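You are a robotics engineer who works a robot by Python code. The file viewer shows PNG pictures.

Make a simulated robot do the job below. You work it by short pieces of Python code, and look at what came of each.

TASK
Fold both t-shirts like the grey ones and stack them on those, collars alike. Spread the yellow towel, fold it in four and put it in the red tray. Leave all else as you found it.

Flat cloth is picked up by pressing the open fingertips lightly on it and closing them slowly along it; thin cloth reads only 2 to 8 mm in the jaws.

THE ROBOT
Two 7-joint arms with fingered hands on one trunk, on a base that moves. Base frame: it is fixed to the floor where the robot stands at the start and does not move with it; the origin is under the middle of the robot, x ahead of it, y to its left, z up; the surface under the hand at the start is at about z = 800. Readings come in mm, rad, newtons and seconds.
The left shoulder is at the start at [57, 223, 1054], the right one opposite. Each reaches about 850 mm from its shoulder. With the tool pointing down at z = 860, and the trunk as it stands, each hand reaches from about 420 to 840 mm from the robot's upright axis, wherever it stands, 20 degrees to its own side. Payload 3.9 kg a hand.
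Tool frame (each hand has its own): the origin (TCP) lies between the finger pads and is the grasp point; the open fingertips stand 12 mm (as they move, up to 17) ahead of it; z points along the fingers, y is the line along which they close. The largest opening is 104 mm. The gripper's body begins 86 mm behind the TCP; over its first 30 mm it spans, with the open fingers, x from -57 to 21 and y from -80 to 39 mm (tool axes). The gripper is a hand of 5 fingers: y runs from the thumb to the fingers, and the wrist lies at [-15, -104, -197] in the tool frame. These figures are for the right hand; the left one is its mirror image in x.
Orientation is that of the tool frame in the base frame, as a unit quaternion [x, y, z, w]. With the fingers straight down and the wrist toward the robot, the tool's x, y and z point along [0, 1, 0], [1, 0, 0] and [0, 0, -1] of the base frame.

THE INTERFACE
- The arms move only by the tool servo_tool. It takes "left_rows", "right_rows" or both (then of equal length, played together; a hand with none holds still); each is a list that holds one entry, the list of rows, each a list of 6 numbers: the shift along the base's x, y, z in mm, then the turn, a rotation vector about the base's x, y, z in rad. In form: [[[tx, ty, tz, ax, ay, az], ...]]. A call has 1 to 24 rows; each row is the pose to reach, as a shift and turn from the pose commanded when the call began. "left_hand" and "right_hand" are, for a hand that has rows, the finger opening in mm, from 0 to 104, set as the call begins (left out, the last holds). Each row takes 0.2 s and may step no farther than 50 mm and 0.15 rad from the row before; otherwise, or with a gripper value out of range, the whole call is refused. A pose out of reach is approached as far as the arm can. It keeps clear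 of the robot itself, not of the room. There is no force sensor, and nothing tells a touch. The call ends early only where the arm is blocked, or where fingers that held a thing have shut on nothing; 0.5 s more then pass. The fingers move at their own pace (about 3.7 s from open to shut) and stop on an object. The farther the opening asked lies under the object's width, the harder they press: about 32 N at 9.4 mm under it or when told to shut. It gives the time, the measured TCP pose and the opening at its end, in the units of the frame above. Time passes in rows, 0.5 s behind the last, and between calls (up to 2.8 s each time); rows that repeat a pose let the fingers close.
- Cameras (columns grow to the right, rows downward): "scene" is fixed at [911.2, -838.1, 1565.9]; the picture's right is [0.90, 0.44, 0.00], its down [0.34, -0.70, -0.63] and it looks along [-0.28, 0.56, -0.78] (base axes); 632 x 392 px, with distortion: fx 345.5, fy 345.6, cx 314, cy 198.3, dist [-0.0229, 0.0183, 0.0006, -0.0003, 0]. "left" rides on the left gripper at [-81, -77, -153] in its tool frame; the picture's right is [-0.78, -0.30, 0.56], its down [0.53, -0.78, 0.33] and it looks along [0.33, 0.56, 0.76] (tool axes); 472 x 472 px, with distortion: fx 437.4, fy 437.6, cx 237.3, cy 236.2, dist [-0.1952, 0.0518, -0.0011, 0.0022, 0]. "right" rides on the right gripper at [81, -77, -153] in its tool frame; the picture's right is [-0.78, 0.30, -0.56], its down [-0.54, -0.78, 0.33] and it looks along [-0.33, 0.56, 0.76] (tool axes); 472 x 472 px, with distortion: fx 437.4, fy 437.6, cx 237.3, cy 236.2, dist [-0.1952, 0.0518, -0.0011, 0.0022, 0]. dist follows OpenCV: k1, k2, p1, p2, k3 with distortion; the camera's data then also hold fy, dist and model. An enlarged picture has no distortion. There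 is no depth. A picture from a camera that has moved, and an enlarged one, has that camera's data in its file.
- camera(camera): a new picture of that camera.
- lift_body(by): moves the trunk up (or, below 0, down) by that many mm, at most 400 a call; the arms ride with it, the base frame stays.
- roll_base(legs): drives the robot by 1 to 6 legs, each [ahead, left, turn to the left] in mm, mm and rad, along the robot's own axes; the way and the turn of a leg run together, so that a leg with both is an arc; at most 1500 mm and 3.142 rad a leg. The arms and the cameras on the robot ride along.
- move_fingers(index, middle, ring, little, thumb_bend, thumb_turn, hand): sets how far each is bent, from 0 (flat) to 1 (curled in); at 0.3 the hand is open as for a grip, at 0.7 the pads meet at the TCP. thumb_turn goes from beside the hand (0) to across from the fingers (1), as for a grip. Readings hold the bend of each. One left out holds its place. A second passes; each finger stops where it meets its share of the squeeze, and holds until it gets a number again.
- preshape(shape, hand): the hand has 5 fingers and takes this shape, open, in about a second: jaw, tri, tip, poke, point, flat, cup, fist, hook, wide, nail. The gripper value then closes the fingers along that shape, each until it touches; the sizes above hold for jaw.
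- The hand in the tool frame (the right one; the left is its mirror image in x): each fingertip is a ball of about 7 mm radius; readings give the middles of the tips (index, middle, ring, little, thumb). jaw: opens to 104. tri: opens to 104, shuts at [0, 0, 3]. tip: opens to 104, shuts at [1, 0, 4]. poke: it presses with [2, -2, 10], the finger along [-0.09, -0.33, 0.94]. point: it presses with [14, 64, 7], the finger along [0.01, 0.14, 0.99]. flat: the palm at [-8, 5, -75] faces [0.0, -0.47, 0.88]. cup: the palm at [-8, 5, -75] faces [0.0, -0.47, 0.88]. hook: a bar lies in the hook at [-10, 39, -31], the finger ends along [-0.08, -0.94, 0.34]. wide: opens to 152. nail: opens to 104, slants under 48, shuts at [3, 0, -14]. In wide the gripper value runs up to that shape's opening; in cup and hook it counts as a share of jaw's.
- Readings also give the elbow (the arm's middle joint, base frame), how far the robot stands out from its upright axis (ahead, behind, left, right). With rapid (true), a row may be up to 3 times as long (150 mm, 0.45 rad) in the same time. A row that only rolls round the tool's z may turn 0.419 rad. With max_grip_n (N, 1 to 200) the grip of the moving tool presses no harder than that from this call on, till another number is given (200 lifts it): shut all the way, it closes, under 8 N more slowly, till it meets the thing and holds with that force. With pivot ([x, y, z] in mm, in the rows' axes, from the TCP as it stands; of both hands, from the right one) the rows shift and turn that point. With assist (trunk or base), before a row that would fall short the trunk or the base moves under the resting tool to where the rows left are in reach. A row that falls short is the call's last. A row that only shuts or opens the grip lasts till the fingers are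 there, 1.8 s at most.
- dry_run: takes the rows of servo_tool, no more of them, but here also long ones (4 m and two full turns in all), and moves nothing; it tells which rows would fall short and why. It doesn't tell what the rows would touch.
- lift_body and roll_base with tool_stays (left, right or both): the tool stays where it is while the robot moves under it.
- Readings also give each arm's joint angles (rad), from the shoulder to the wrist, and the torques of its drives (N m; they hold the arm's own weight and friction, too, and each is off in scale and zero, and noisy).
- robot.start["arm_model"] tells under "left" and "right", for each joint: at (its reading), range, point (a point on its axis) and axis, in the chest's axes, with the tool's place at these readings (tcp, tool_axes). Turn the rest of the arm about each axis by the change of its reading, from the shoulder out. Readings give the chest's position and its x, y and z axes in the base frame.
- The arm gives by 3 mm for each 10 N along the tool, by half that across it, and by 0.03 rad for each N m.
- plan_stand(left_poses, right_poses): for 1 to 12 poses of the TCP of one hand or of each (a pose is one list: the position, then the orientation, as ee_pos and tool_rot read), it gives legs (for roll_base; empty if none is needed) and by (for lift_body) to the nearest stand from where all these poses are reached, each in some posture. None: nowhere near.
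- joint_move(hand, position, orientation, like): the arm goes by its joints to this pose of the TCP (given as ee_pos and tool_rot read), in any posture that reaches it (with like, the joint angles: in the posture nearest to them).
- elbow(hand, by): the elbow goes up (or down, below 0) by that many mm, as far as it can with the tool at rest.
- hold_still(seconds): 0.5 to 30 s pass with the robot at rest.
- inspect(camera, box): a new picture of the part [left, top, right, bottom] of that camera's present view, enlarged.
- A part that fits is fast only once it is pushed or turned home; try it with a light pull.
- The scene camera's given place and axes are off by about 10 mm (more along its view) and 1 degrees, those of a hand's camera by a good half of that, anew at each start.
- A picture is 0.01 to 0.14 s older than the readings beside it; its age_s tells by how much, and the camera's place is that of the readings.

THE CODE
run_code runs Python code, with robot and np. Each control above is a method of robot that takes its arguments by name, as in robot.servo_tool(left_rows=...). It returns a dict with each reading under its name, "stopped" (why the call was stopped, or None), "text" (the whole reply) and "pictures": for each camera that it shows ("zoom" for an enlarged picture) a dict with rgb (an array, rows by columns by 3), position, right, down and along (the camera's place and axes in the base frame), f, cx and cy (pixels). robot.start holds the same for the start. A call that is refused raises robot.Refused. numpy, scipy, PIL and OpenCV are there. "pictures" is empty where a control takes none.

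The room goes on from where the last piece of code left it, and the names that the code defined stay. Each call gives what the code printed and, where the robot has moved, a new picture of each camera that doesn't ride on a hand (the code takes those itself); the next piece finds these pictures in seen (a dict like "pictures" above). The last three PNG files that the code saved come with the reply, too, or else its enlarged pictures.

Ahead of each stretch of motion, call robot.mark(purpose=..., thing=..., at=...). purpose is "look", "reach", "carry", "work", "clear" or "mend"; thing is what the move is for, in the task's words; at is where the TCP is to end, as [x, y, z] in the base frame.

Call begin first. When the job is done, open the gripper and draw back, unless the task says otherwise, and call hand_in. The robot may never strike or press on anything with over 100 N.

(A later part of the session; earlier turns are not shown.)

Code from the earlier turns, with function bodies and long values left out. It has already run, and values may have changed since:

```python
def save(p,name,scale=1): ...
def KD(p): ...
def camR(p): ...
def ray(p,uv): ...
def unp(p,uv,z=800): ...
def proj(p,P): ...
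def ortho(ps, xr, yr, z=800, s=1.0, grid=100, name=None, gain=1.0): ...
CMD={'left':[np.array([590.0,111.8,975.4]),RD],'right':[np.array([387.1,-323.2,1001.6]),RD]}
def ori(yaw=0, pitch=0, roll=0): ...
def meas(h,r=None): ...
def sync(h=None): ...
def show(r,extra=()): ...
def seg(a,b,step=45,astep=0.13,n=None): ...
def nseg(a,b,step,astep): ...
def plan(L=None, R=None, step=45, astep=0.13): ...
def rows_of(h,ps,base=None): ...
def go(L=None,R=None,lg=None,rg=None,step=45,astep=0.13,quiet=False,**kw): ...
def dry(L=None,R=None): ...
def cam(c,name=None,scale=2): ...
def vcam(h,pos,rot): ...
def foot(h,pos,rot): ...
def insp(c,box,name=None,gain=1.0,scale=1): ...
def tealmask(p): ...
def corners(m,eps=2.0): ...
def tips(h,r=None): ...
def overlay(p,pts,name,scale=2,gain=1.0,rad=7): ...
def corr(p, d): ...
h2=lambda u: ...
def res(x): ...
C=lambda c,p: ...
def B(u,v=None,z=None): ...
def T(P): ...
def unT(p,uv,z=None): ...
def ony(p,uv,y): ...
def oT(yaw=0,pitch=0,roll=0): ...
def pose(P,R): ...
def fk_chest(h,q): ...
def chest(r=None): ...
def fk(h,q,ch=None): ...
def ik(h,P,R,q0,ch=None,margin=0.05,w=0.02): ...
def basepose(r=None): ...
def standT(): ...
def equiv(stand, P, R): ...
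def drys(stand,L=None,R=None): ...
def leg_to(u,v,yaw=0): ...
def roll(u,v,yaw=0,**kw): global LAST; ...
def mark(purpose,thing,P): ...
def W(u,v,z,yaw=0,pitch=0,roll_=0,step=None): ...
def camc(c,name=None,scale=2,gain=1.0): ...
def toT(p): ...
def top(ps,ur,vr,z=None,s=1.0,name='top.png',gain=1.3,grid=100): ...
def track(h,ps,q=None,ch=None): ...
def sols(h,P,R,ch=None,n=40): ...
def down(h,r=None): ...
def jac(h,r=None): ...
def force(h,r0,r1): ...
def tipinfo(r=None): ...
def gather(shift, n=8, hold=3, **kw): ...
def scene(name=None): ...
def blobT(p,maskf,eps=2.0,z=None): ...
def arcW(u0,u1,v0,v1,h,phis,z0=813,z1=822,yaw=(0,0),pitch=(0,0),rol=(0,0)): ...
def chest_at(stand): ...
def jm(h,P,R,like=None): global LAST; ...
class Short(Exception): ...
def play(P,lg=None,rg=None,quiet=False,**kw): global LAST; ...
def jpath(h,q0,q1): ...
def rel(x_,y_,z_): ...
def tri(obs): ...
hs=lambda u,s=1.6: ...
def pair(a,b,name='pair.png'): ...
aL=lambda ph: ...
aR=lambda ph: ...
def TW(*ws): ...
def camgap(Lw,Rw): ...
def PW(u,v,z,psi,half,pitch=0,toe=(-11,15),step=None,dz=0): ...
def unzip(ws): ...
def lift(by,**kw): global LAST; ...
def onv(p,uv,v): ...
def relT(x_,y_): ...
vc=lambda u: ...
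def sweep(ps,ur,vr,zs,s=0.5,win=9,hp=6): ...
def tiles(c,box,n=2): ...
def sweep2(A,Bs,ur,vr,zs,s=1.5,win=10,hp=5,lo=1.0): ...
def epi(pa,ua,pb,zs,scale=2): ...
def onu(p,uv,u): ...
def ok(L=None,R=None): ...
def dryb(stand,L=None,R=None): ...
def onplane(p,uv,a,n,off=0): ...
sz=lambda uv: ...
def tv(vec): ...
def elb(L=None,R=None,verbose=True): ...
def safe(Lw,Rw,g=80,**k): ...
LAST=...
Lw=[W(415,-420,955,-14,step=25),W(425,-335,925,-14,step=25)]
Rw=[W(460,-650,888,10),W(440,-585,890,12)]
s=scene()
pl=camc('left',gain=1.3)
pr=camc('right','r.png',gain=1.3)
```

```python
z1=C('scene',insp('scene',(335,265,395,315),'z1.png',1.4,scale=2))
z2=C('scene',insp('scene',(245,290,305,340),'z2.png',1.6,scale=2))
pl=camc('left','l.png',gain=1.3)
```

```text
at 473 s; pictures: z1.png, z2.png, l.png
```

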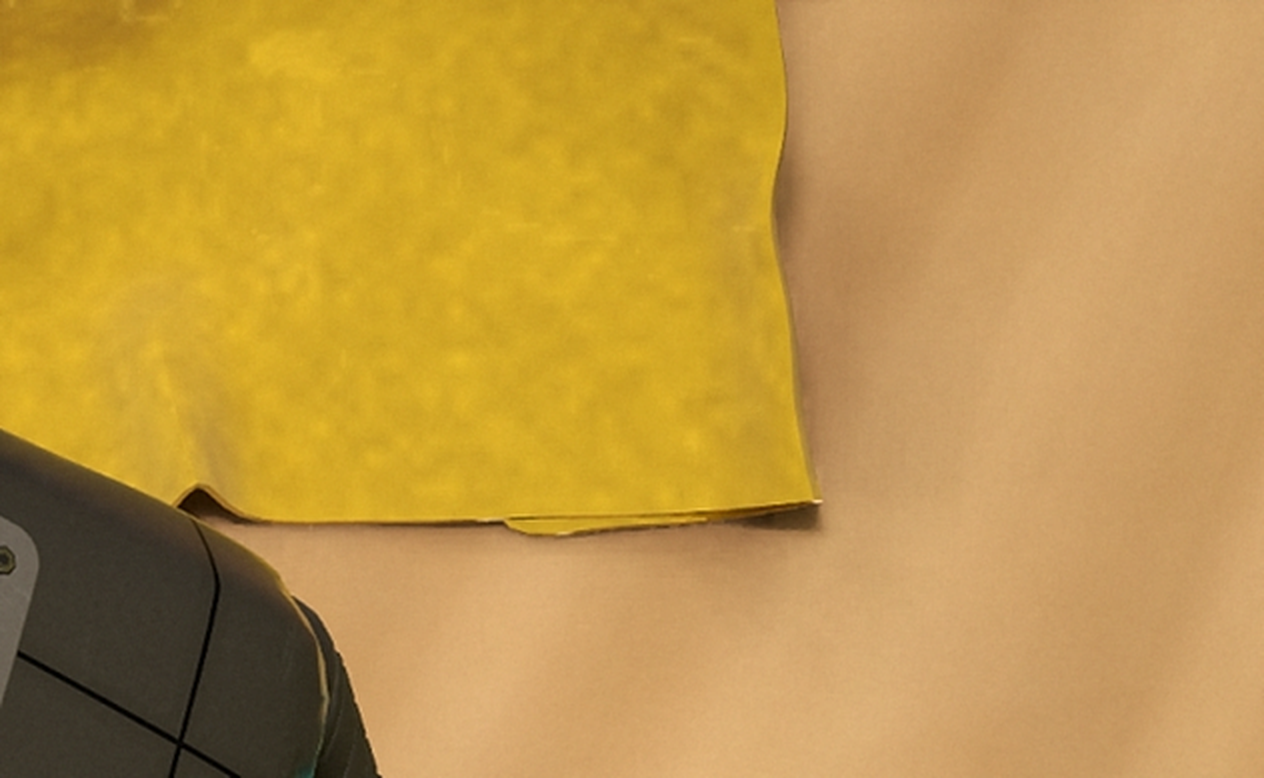

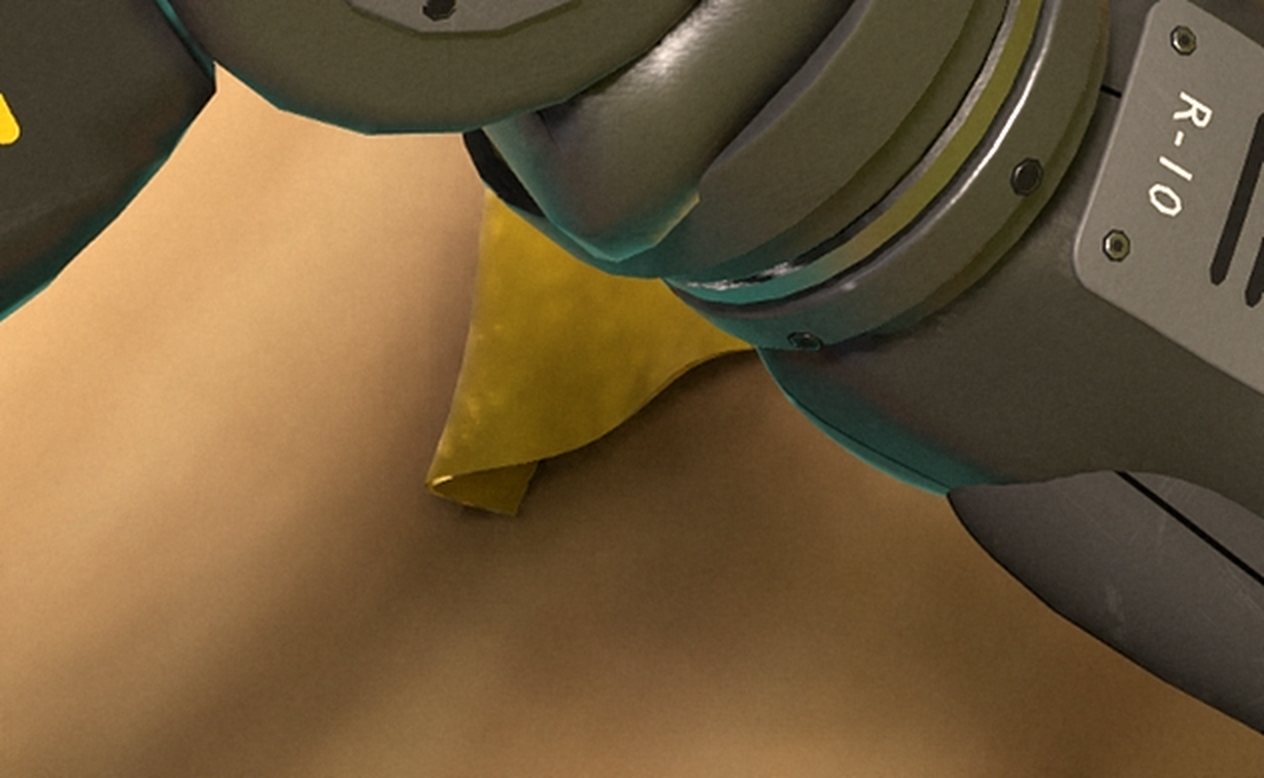

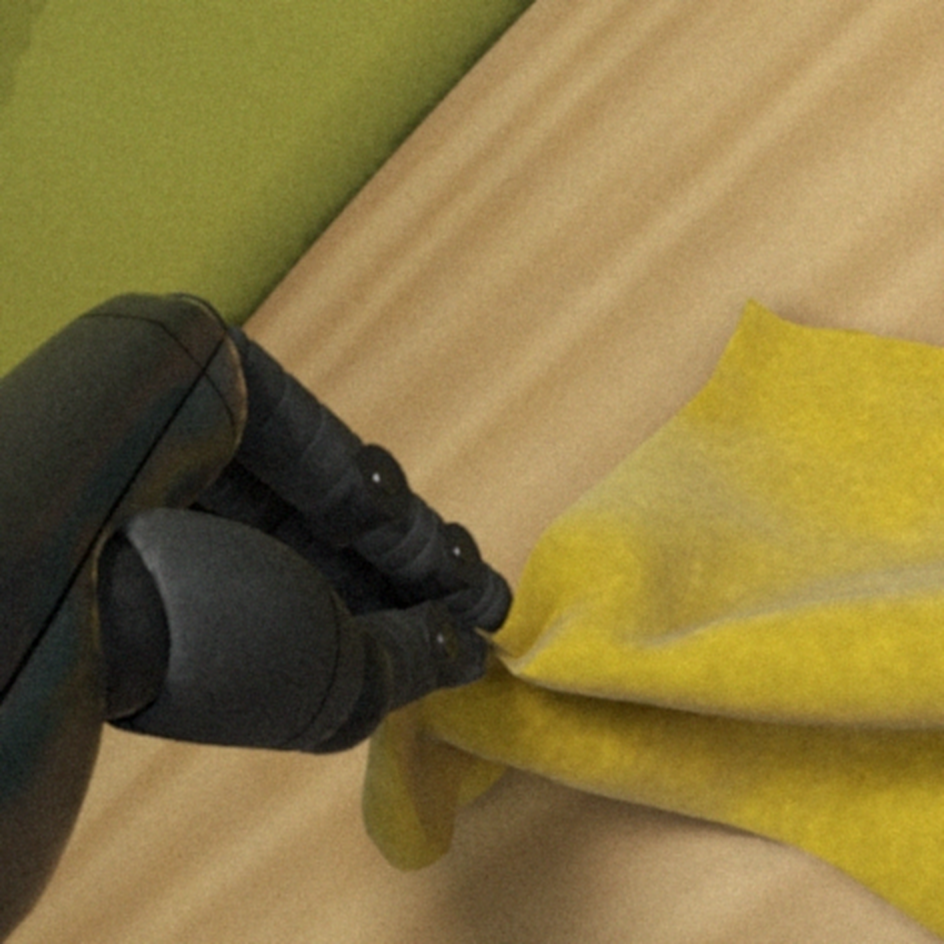

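```python
for ro in (60,90):
    R_=oT(0,0,ro); print(ro,[tv(R_.apply(e)).round(2) for e in np.eye(3)])
```

```text
60 [array([-0.  ,  0.5 ,  0.87]), array([ 1.,  0., -0.]), array([-0.  ,  0.87, -0.5 ])]
90 [array([-0.,  0.,  1.]), array([1., 0., 0.]), array([ 0.,  1., -0.])]
at 473 s; pictures: none, as the robot has not moved
```

```python
Lw=[W(430,-400,1030,-14,12)]
Rw=[W(345,-590,860,0,0,60)]
print(safe(Lw,Rw)); e=elb(Lw,Rw)
```

```text
True
{'left': (1137, 1173, array([ 2.25,  0.74, -1.82,  1.68,  1.37, -0.99,  0.82])), 'right': (952, 952, array([ 1.24,  0.87, -1.3 ,  1.95,  0.85, -0.45,  1.66]))}
at 473 s; pictures: scene
```

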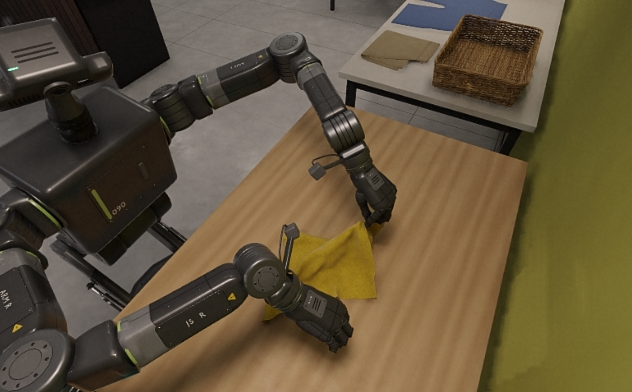

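```python
mark('work','yellow towel, hang it to free its corners',(430,-400,1200))
r=lift(170)
Lw=[W(430,-400,1200,-14,12)]
Rw=[W(345,-600,1010,0,0,60)]
if safe(Lw,Rw): r=go(L=Lw,R=Rw,step=30)
r=robot.hold_still(seconds=1.0) if False else None
s=scene(); pl=camc('left','l.png',gain=1.3); pr=camc('right','r.png',gain=1.3)
zs=C('scene',insp('scene',(260,120,440,330),'z.png',1.4,scale=2.2))
```

```text
t=475.5 stopped=None
 left pos [816.8, -356.6, 1093.6] gap 0.0  elbow [485.0, -141.0, 1202.0] err [0. 0. 0.]
 right pos [817.3, -607.5, 1059.9] gap 35.3  elbow [503.0, -836.0, 1164.0] err [0. 0. 0.]
 base [188.7, -543.4, -0.053] chest [165.9, -543.6, 1234.2] trunk [-347.0, 44.0]
 chest axes [[0.9983, -0.0578, -0.0107], [0.0578, 0.9983, -0.0011], [0.0107, 0.0005, 0.9999]]
[array([ 424.8, -332.3, 1093.6]), array([ 440. , -582.8, 1059.9])]
t=478.0 stopped=None
 left pos [818.0, -425.8, 1202.2] gap 0.0  elbow [504.0, -168.0, 1235.0] err [-0.  -1.3  2.2]
 right pos [721.6, -621.1, 1011.1] gap 35.3  elbow [355.0, -934.9, 1005.0] err [ 0.1 -2.   1.1]
 base [188.6, -543.4, -0.053] chest [164.3, -545.2, 1234.2] trunk [-347.0, 44.0]
at 480 s; pictures: scene, l.png, r.png, z.png
```

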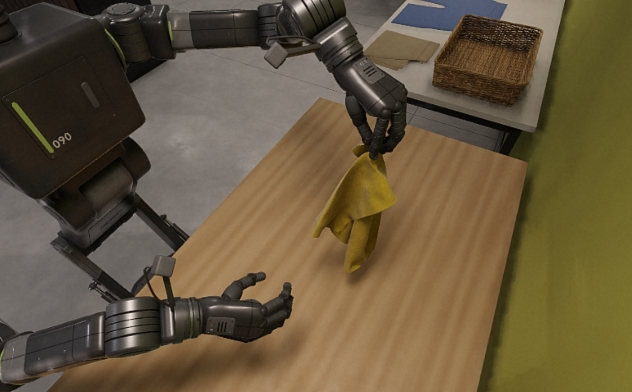

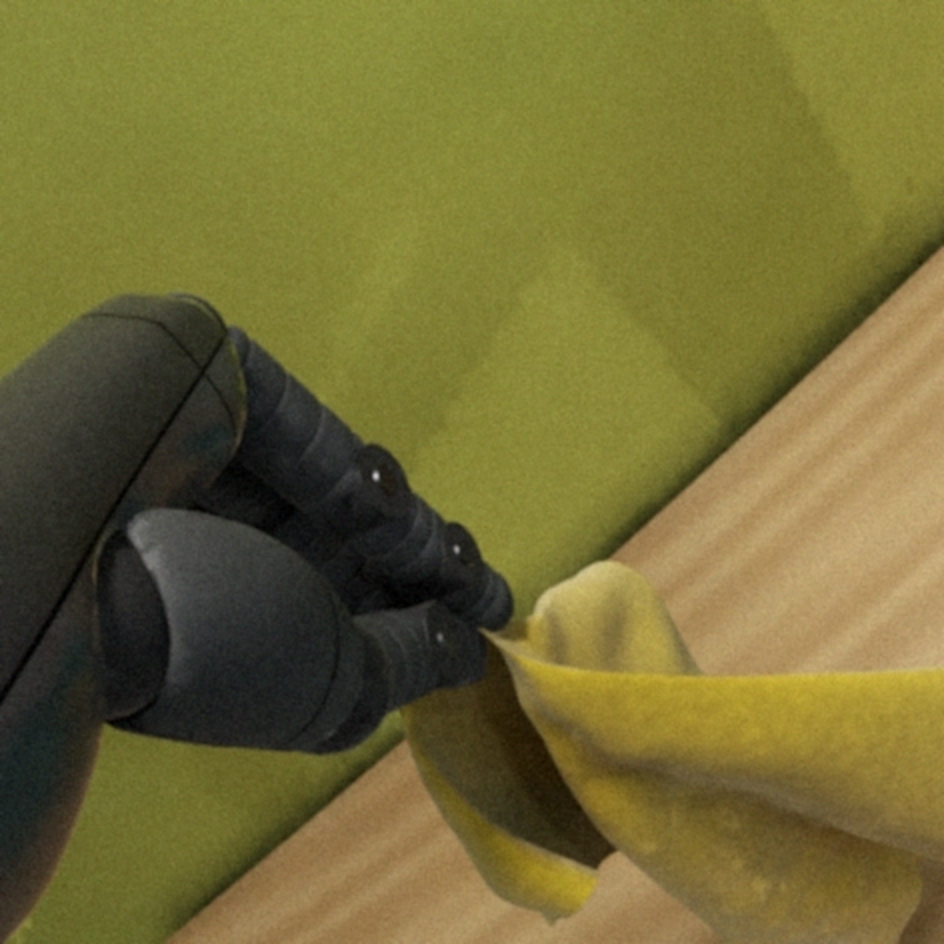

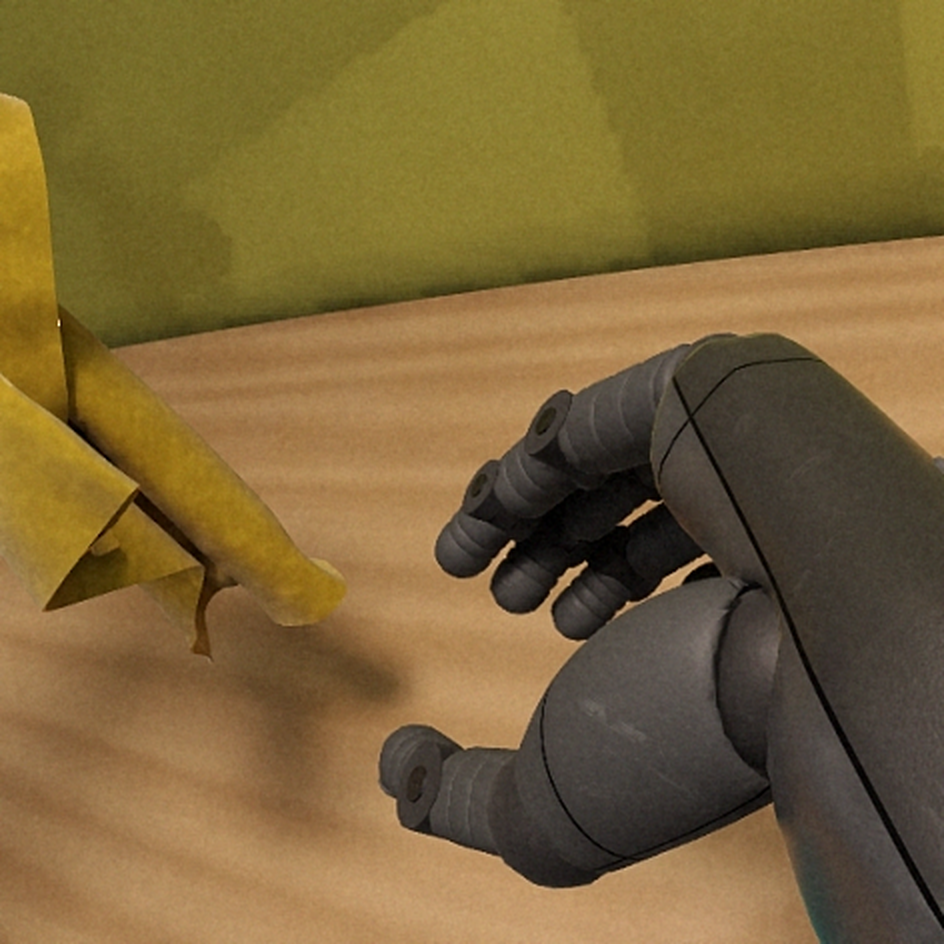

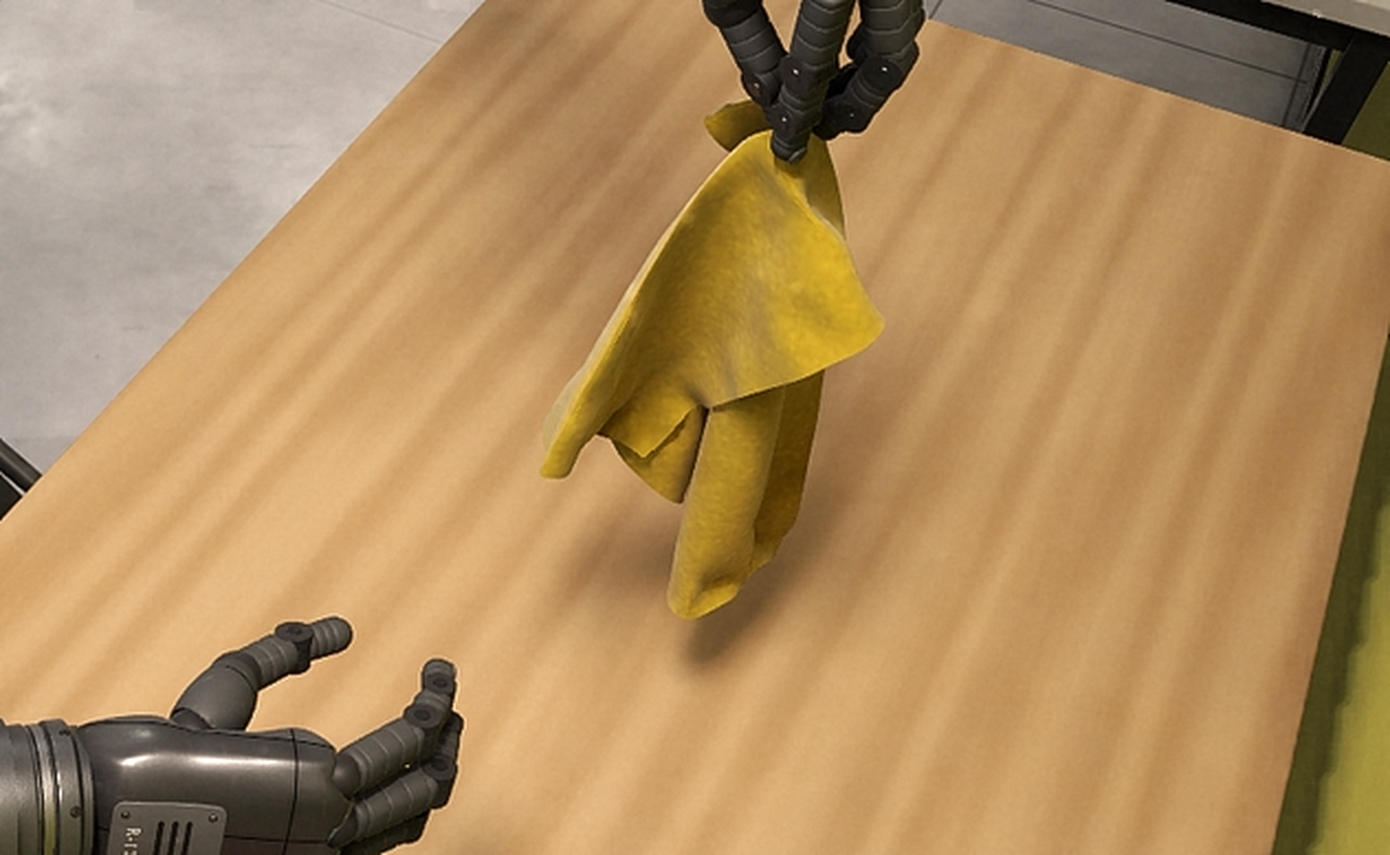

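```python
zs=C('scene',insp('scene',(300,135,410,285),'z.png',1.5,scale=2.4))
zr=C('right',insp('right',(0,130,210,340),'zr.png',1.5,scale=2))
zl=C('left',insp('left',(190,250,412,472),'zl.png',1.4,scale=2))
```

```text
at 480 s; pictures: z.png, zr.png, zl.png
```

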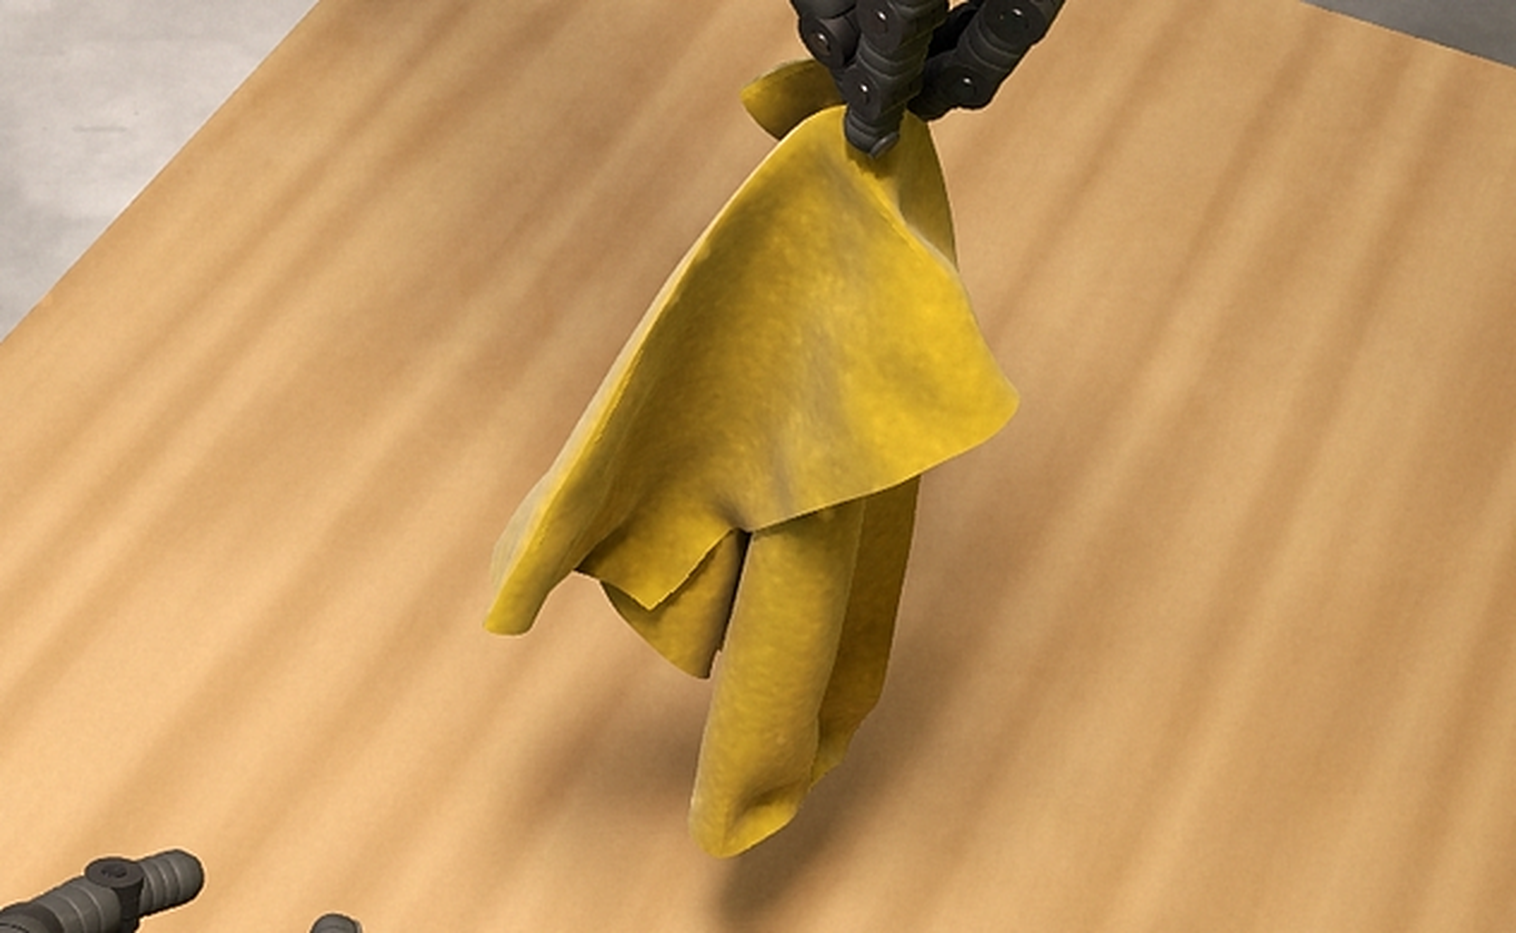

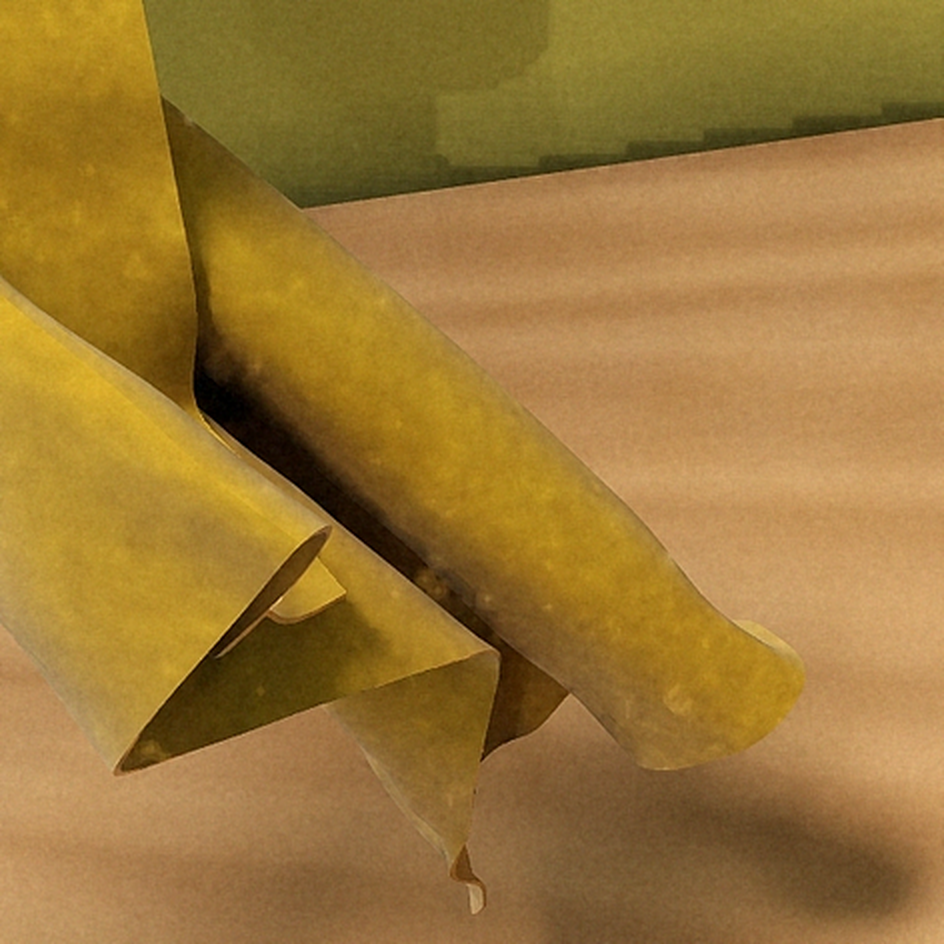

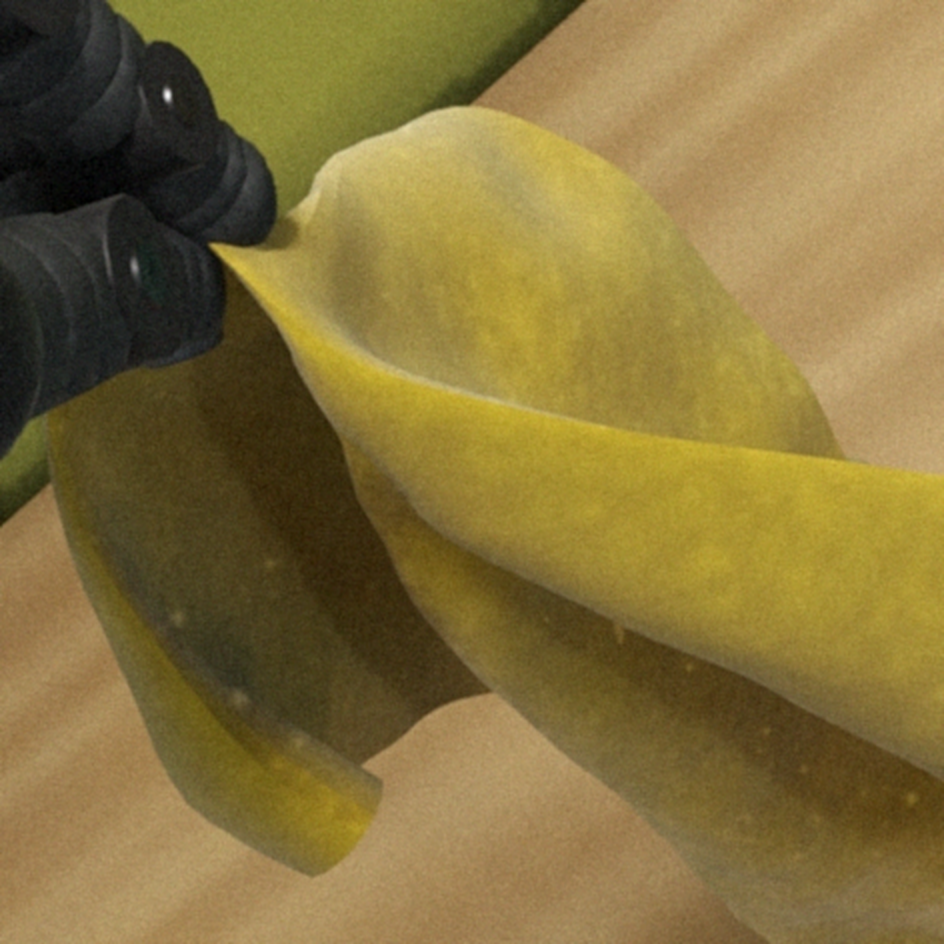

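```python
h24=lambda uv:(uv[0]/2.4,uv[1]/2.4)
for nm,a_,b_ in [('D',(650,608),(345,595)),('flute1',(525,633),(328,528)),('flute1b',(488,628),(328,528)),('f2',(708,678),(498,655)),('bottom',(722,857),(800,690)),('kink',(738,528),(200,415)),('f1c',(490,585),(115,772)),('D2',(650,608),(278,620))]:
    print(nm,tri([(zs,h24(a_)),(zr,h2(b_))]))
```

```text
D (array([ 391.3, -436.6,  989.2]), [0.2, 0.2])
flute1 (array([ 373. , -488.7, 1031.3]), [0.1, 0.1])
flute1b (array([ 366.4, -498.8, 1039.3]), [1.8, 1.8])
f2 (array([ 409.4, -424. ,  943.5]), [0.2, 0.2])
bottom (array([ 434.4, -458.1,  894.4]), [0.7, 0.7])
kink (array([ 409.6, -412.9, 1017.4]), [0.0, 0.0])
f1c (array([ 343.7, -463.4, 1016.4]), [7.4, 7.4])
D2 (array([ 387.1, -431.5,  989.3]), [5.4, 5.4])
at 480 s; pictures: none, as the robot has not moved
```

```python
for v_ in (-420,-390,-360): print(onplane(zr,h2((476,910)),np.array([0,v_]),np.array([0,1.])))
Rw=[W(335,-515,930,-25,0,72)]
if safe([tuple(CMD['left'])],Rw):
    mark('reach','yellow towel, hanging corner',(335,-515,930))
    r=go(R=Rw,rg=36,step=30)
pr=camc('right','r.png',gain=1.3)
zs2=C('scene',insp('scene',(290,165,400,315),'z.png',1.5,scale=2.4))
```

```text
[ 368. -420.  914.]
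[ 378. -390.  888.]
[ 389. -360.  861.]
elbow low {'left': (1233, 1233, array([ 1.54,  0.61, -1.07,  1.48,  1.03, -1.32,  0.55])), 'right': (914, 914, array([ 0.17,  0.01, -0.45,  1.71,  0.08, -0.52,  1.38]))}
at 480 s; pictures: r.png, z.png
```

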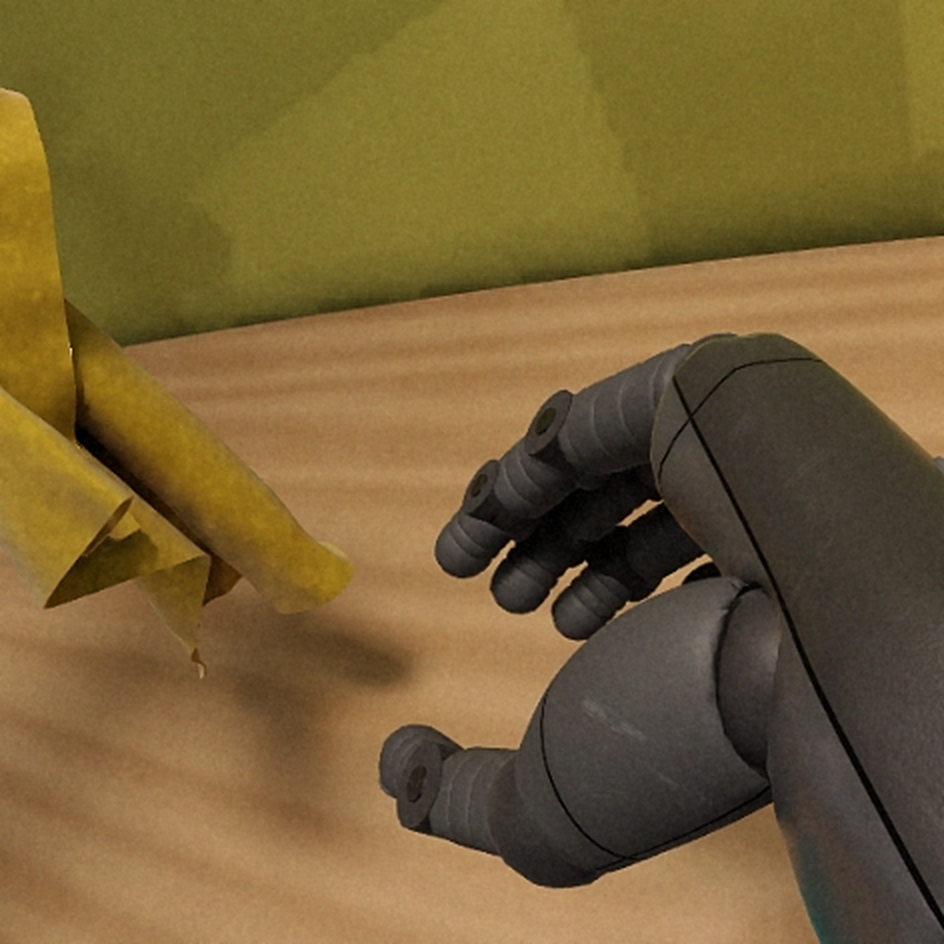

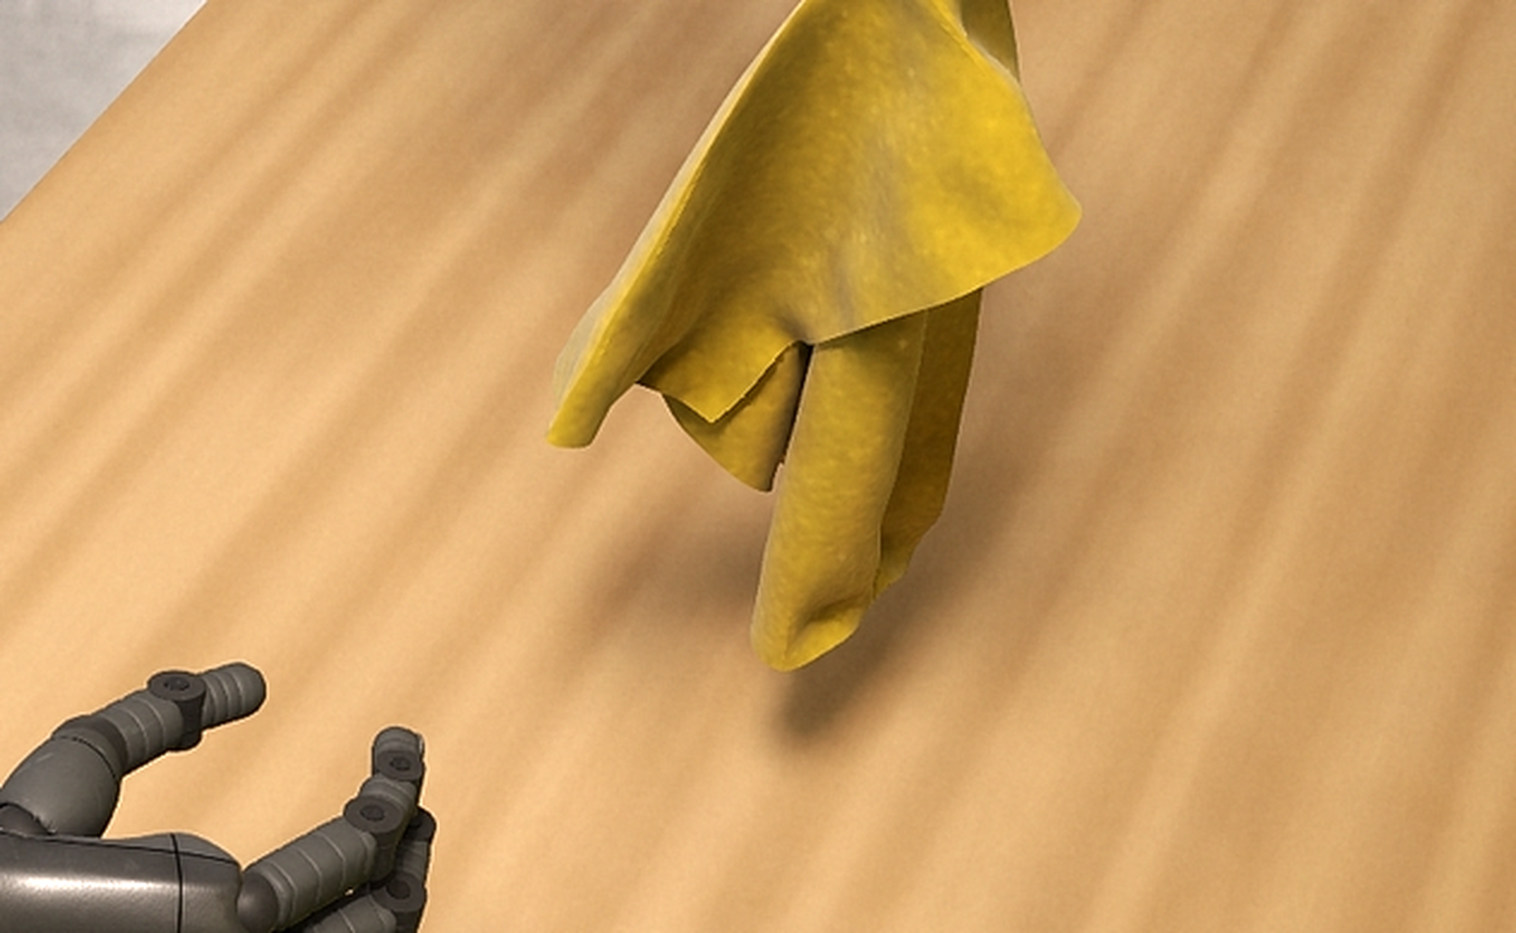

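```python
Lw=[W(430,-400,1290,-14,12,step=15)]
Rw=[W(330,-515,1015,-25,0,68,step=15)]
if safe(Lw,Rw):
    mark('reach','yellow towel, hanging corner',(330,-515,1015))
    r=go(L=Lw,R=Rw,rg=36)
print(LAST['left_joint angles'],LAST['right_joint angles'])
```

```text
t=482.5 stopped=None
 left pos [817.3, -426.1, 1291.0] gap 0.0  elbow [511.0, -193.0, 1288.0] err [-0.7 -1.6  1. ]
 right pos [711.6, -534.5, 1016.1] gap 35.3  elbow [316.0, -812.0, 934.0] err [ 0.1 -1.1  1.1]
 base [188.6, -543.4, -0.053] chest [164.3, -543.9, 1233.6] trunk [-347.0, 44.0]
[1.731, 0.524, -1.038, 1.316, 1.122, -1.436, 0.469] [0.361, 0.141, -0.593, 1.932, 0.023, -0.904, 1.642]
at 483 s; pictures: scene
```

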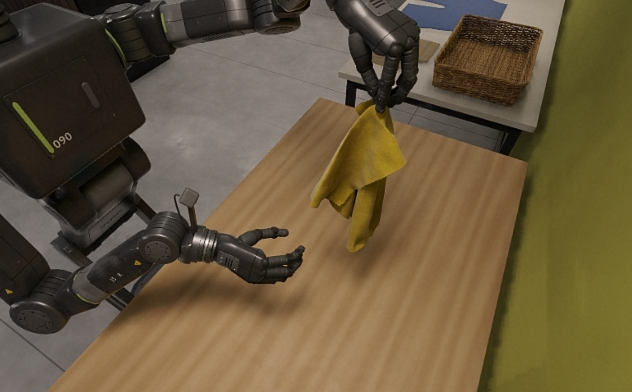

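```python
pr=camc('right','r.png',gain=1.3)
zs2=C('scene',insp('scene',(290,135,410,300),'z.png',1.5,scale=2.4))
```

```text
at 485 s; pictures: r.png, z.png
```

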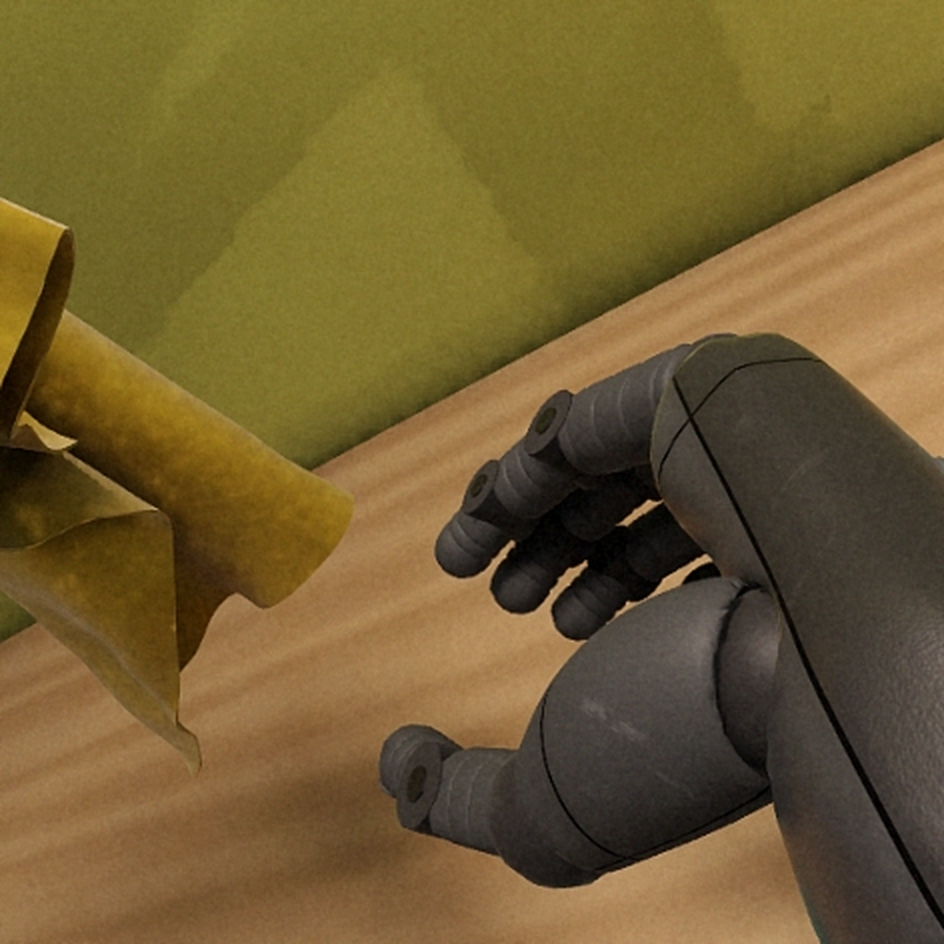

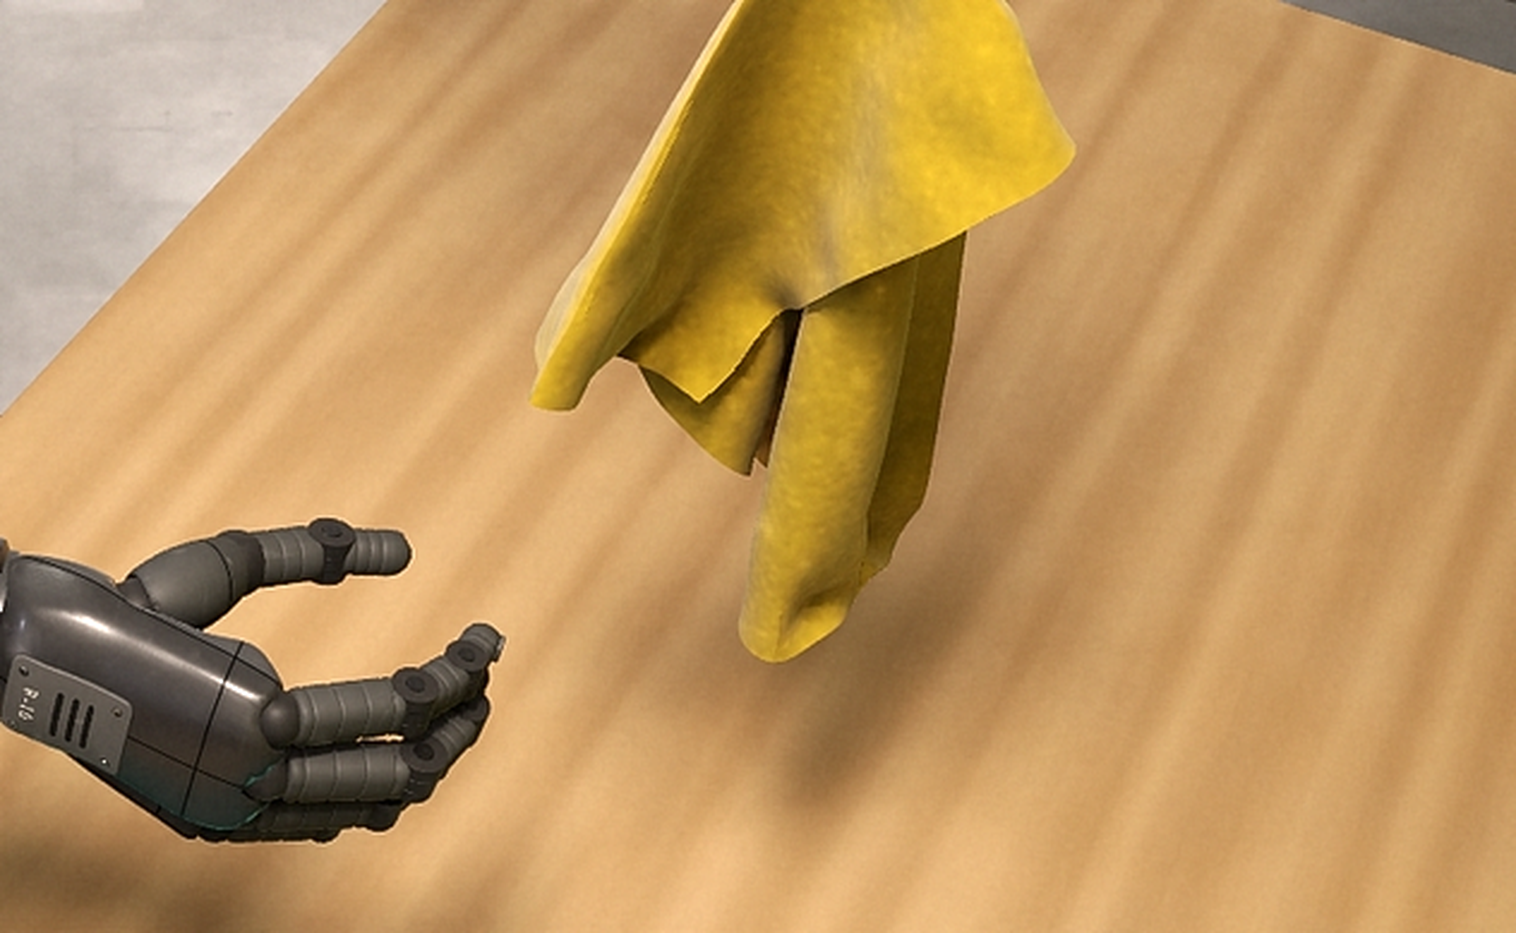

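```python
zr2=dict(zr); zr2['position']=np.array(zr['position'])+np.array([0,0,88.8])
print('A',tri([(zr2,h2((476,910))),(pr,h2((196,775)))]))
print('A kink',tri([(zr2,h2((462,850))),(pr,h2((179,722)))]))
print('f2',tri([(zr2,h2((498,655))),(pr,h2((168,518)))]),tri([(zs2,h24((750,474))),(pr,h2((168,518)))]))
print('D',tri([(zs2,h24((700,402))),(pr,h2((76,443)))]))
za=C('right',insp('right',(20,260,160,400),'z.png',1.6,scale=2))
```

```text
A (array([ 395.8, -341.2,  932.5]), [0.5, 0.5])
A kink (array([ 398.1, -361.1,  962.6]), [0.7, 0.7])
f2 (array([ 406.5, -428.9, 1036.7]), [0.2, 0.2]) (array([ 408. , -427.2, 1036.2]), [0.4, 0.4])
D (array([ 392.5, -439. , 1079.8]), [0.3, 0.3])
at 485 s; pictures: z.png
```

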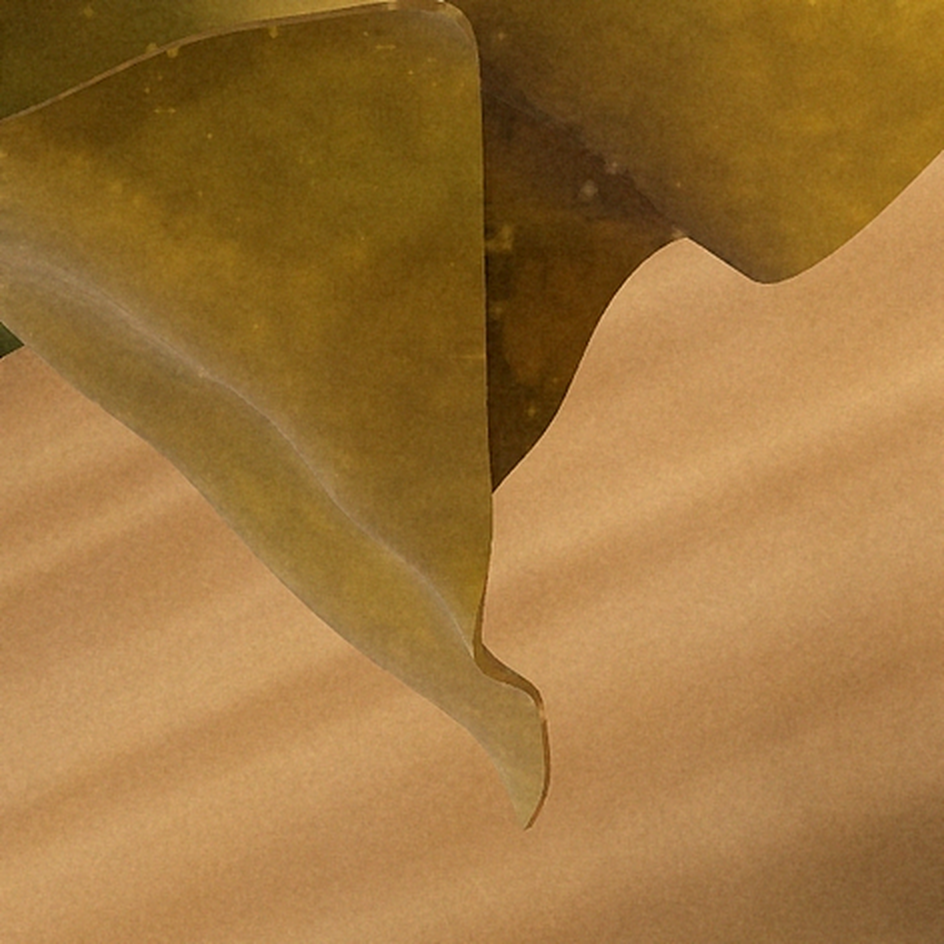

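```python
Ra_=oT(-30,0,78); za_=tv(Ra_.apply([0,0,1])); print(za_)
At=np.array([398,-348,948.]); pre=At-55*za_
Rw=[W(*pre,-30,0,78,step=30),W(*At,-30,0,78,step=14)]
e=elb(None,Rw); print(ok(None,Rw))
P=plan(None,Rw); q=e['right'][2]; print(T(fk('right',q)[2]).round())
```

```text
[ 0.49  0.85 -0.21]
{'right': (929, 970, array([ 0.47, -0.35, -0.6 ,  1.08, -0.86, -0.38,  2.32]))}
True
[[-177. -710. 1234.]
 [-177. -779. 1234.]
 [-136. -746. 1151.]
 [ -27. -657.  969.]
 [  49. -595.  957.]
 [ 208. -465.  974.]
 [ 258. -444.  964.]]
at 485 s; pictures: scene
```

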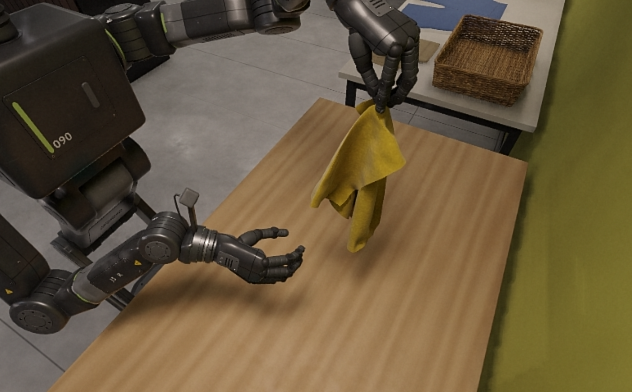

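```python
mark('reach','yellow towel, hanging corner',At)
r=go(R=Rw[:1],rg=42)
pr2=camc('right','r.png',gain=1.3)
zs2=C('scene',insp('scene',(290,135,410,300),'z.png',1.5,scale=2.4))
overlay(pr2,[B(*At),B(395.8,-341.2,932.5)],'o.png',2,1.3)
```

```text
t=486.9 stopped=None
 left pos [817.6, -425.5, 1290.7] gap 0.0  elbow [511.0, -193.0, 1288.0] err [-0.4 -1.   0.7]
 right pos [759.2, -415.3, 960.1] gap 40.3  elbow [336.0, -721.0, 944.0] err [-0.3  0.3  0.7]
 base [188.6, -543.4, -0.053] chest [164.8, -542.7, 1233.4] trunk [-347.0, 44.0]
at 488 s; pictures: scene, r.png, z.png, o.png
```

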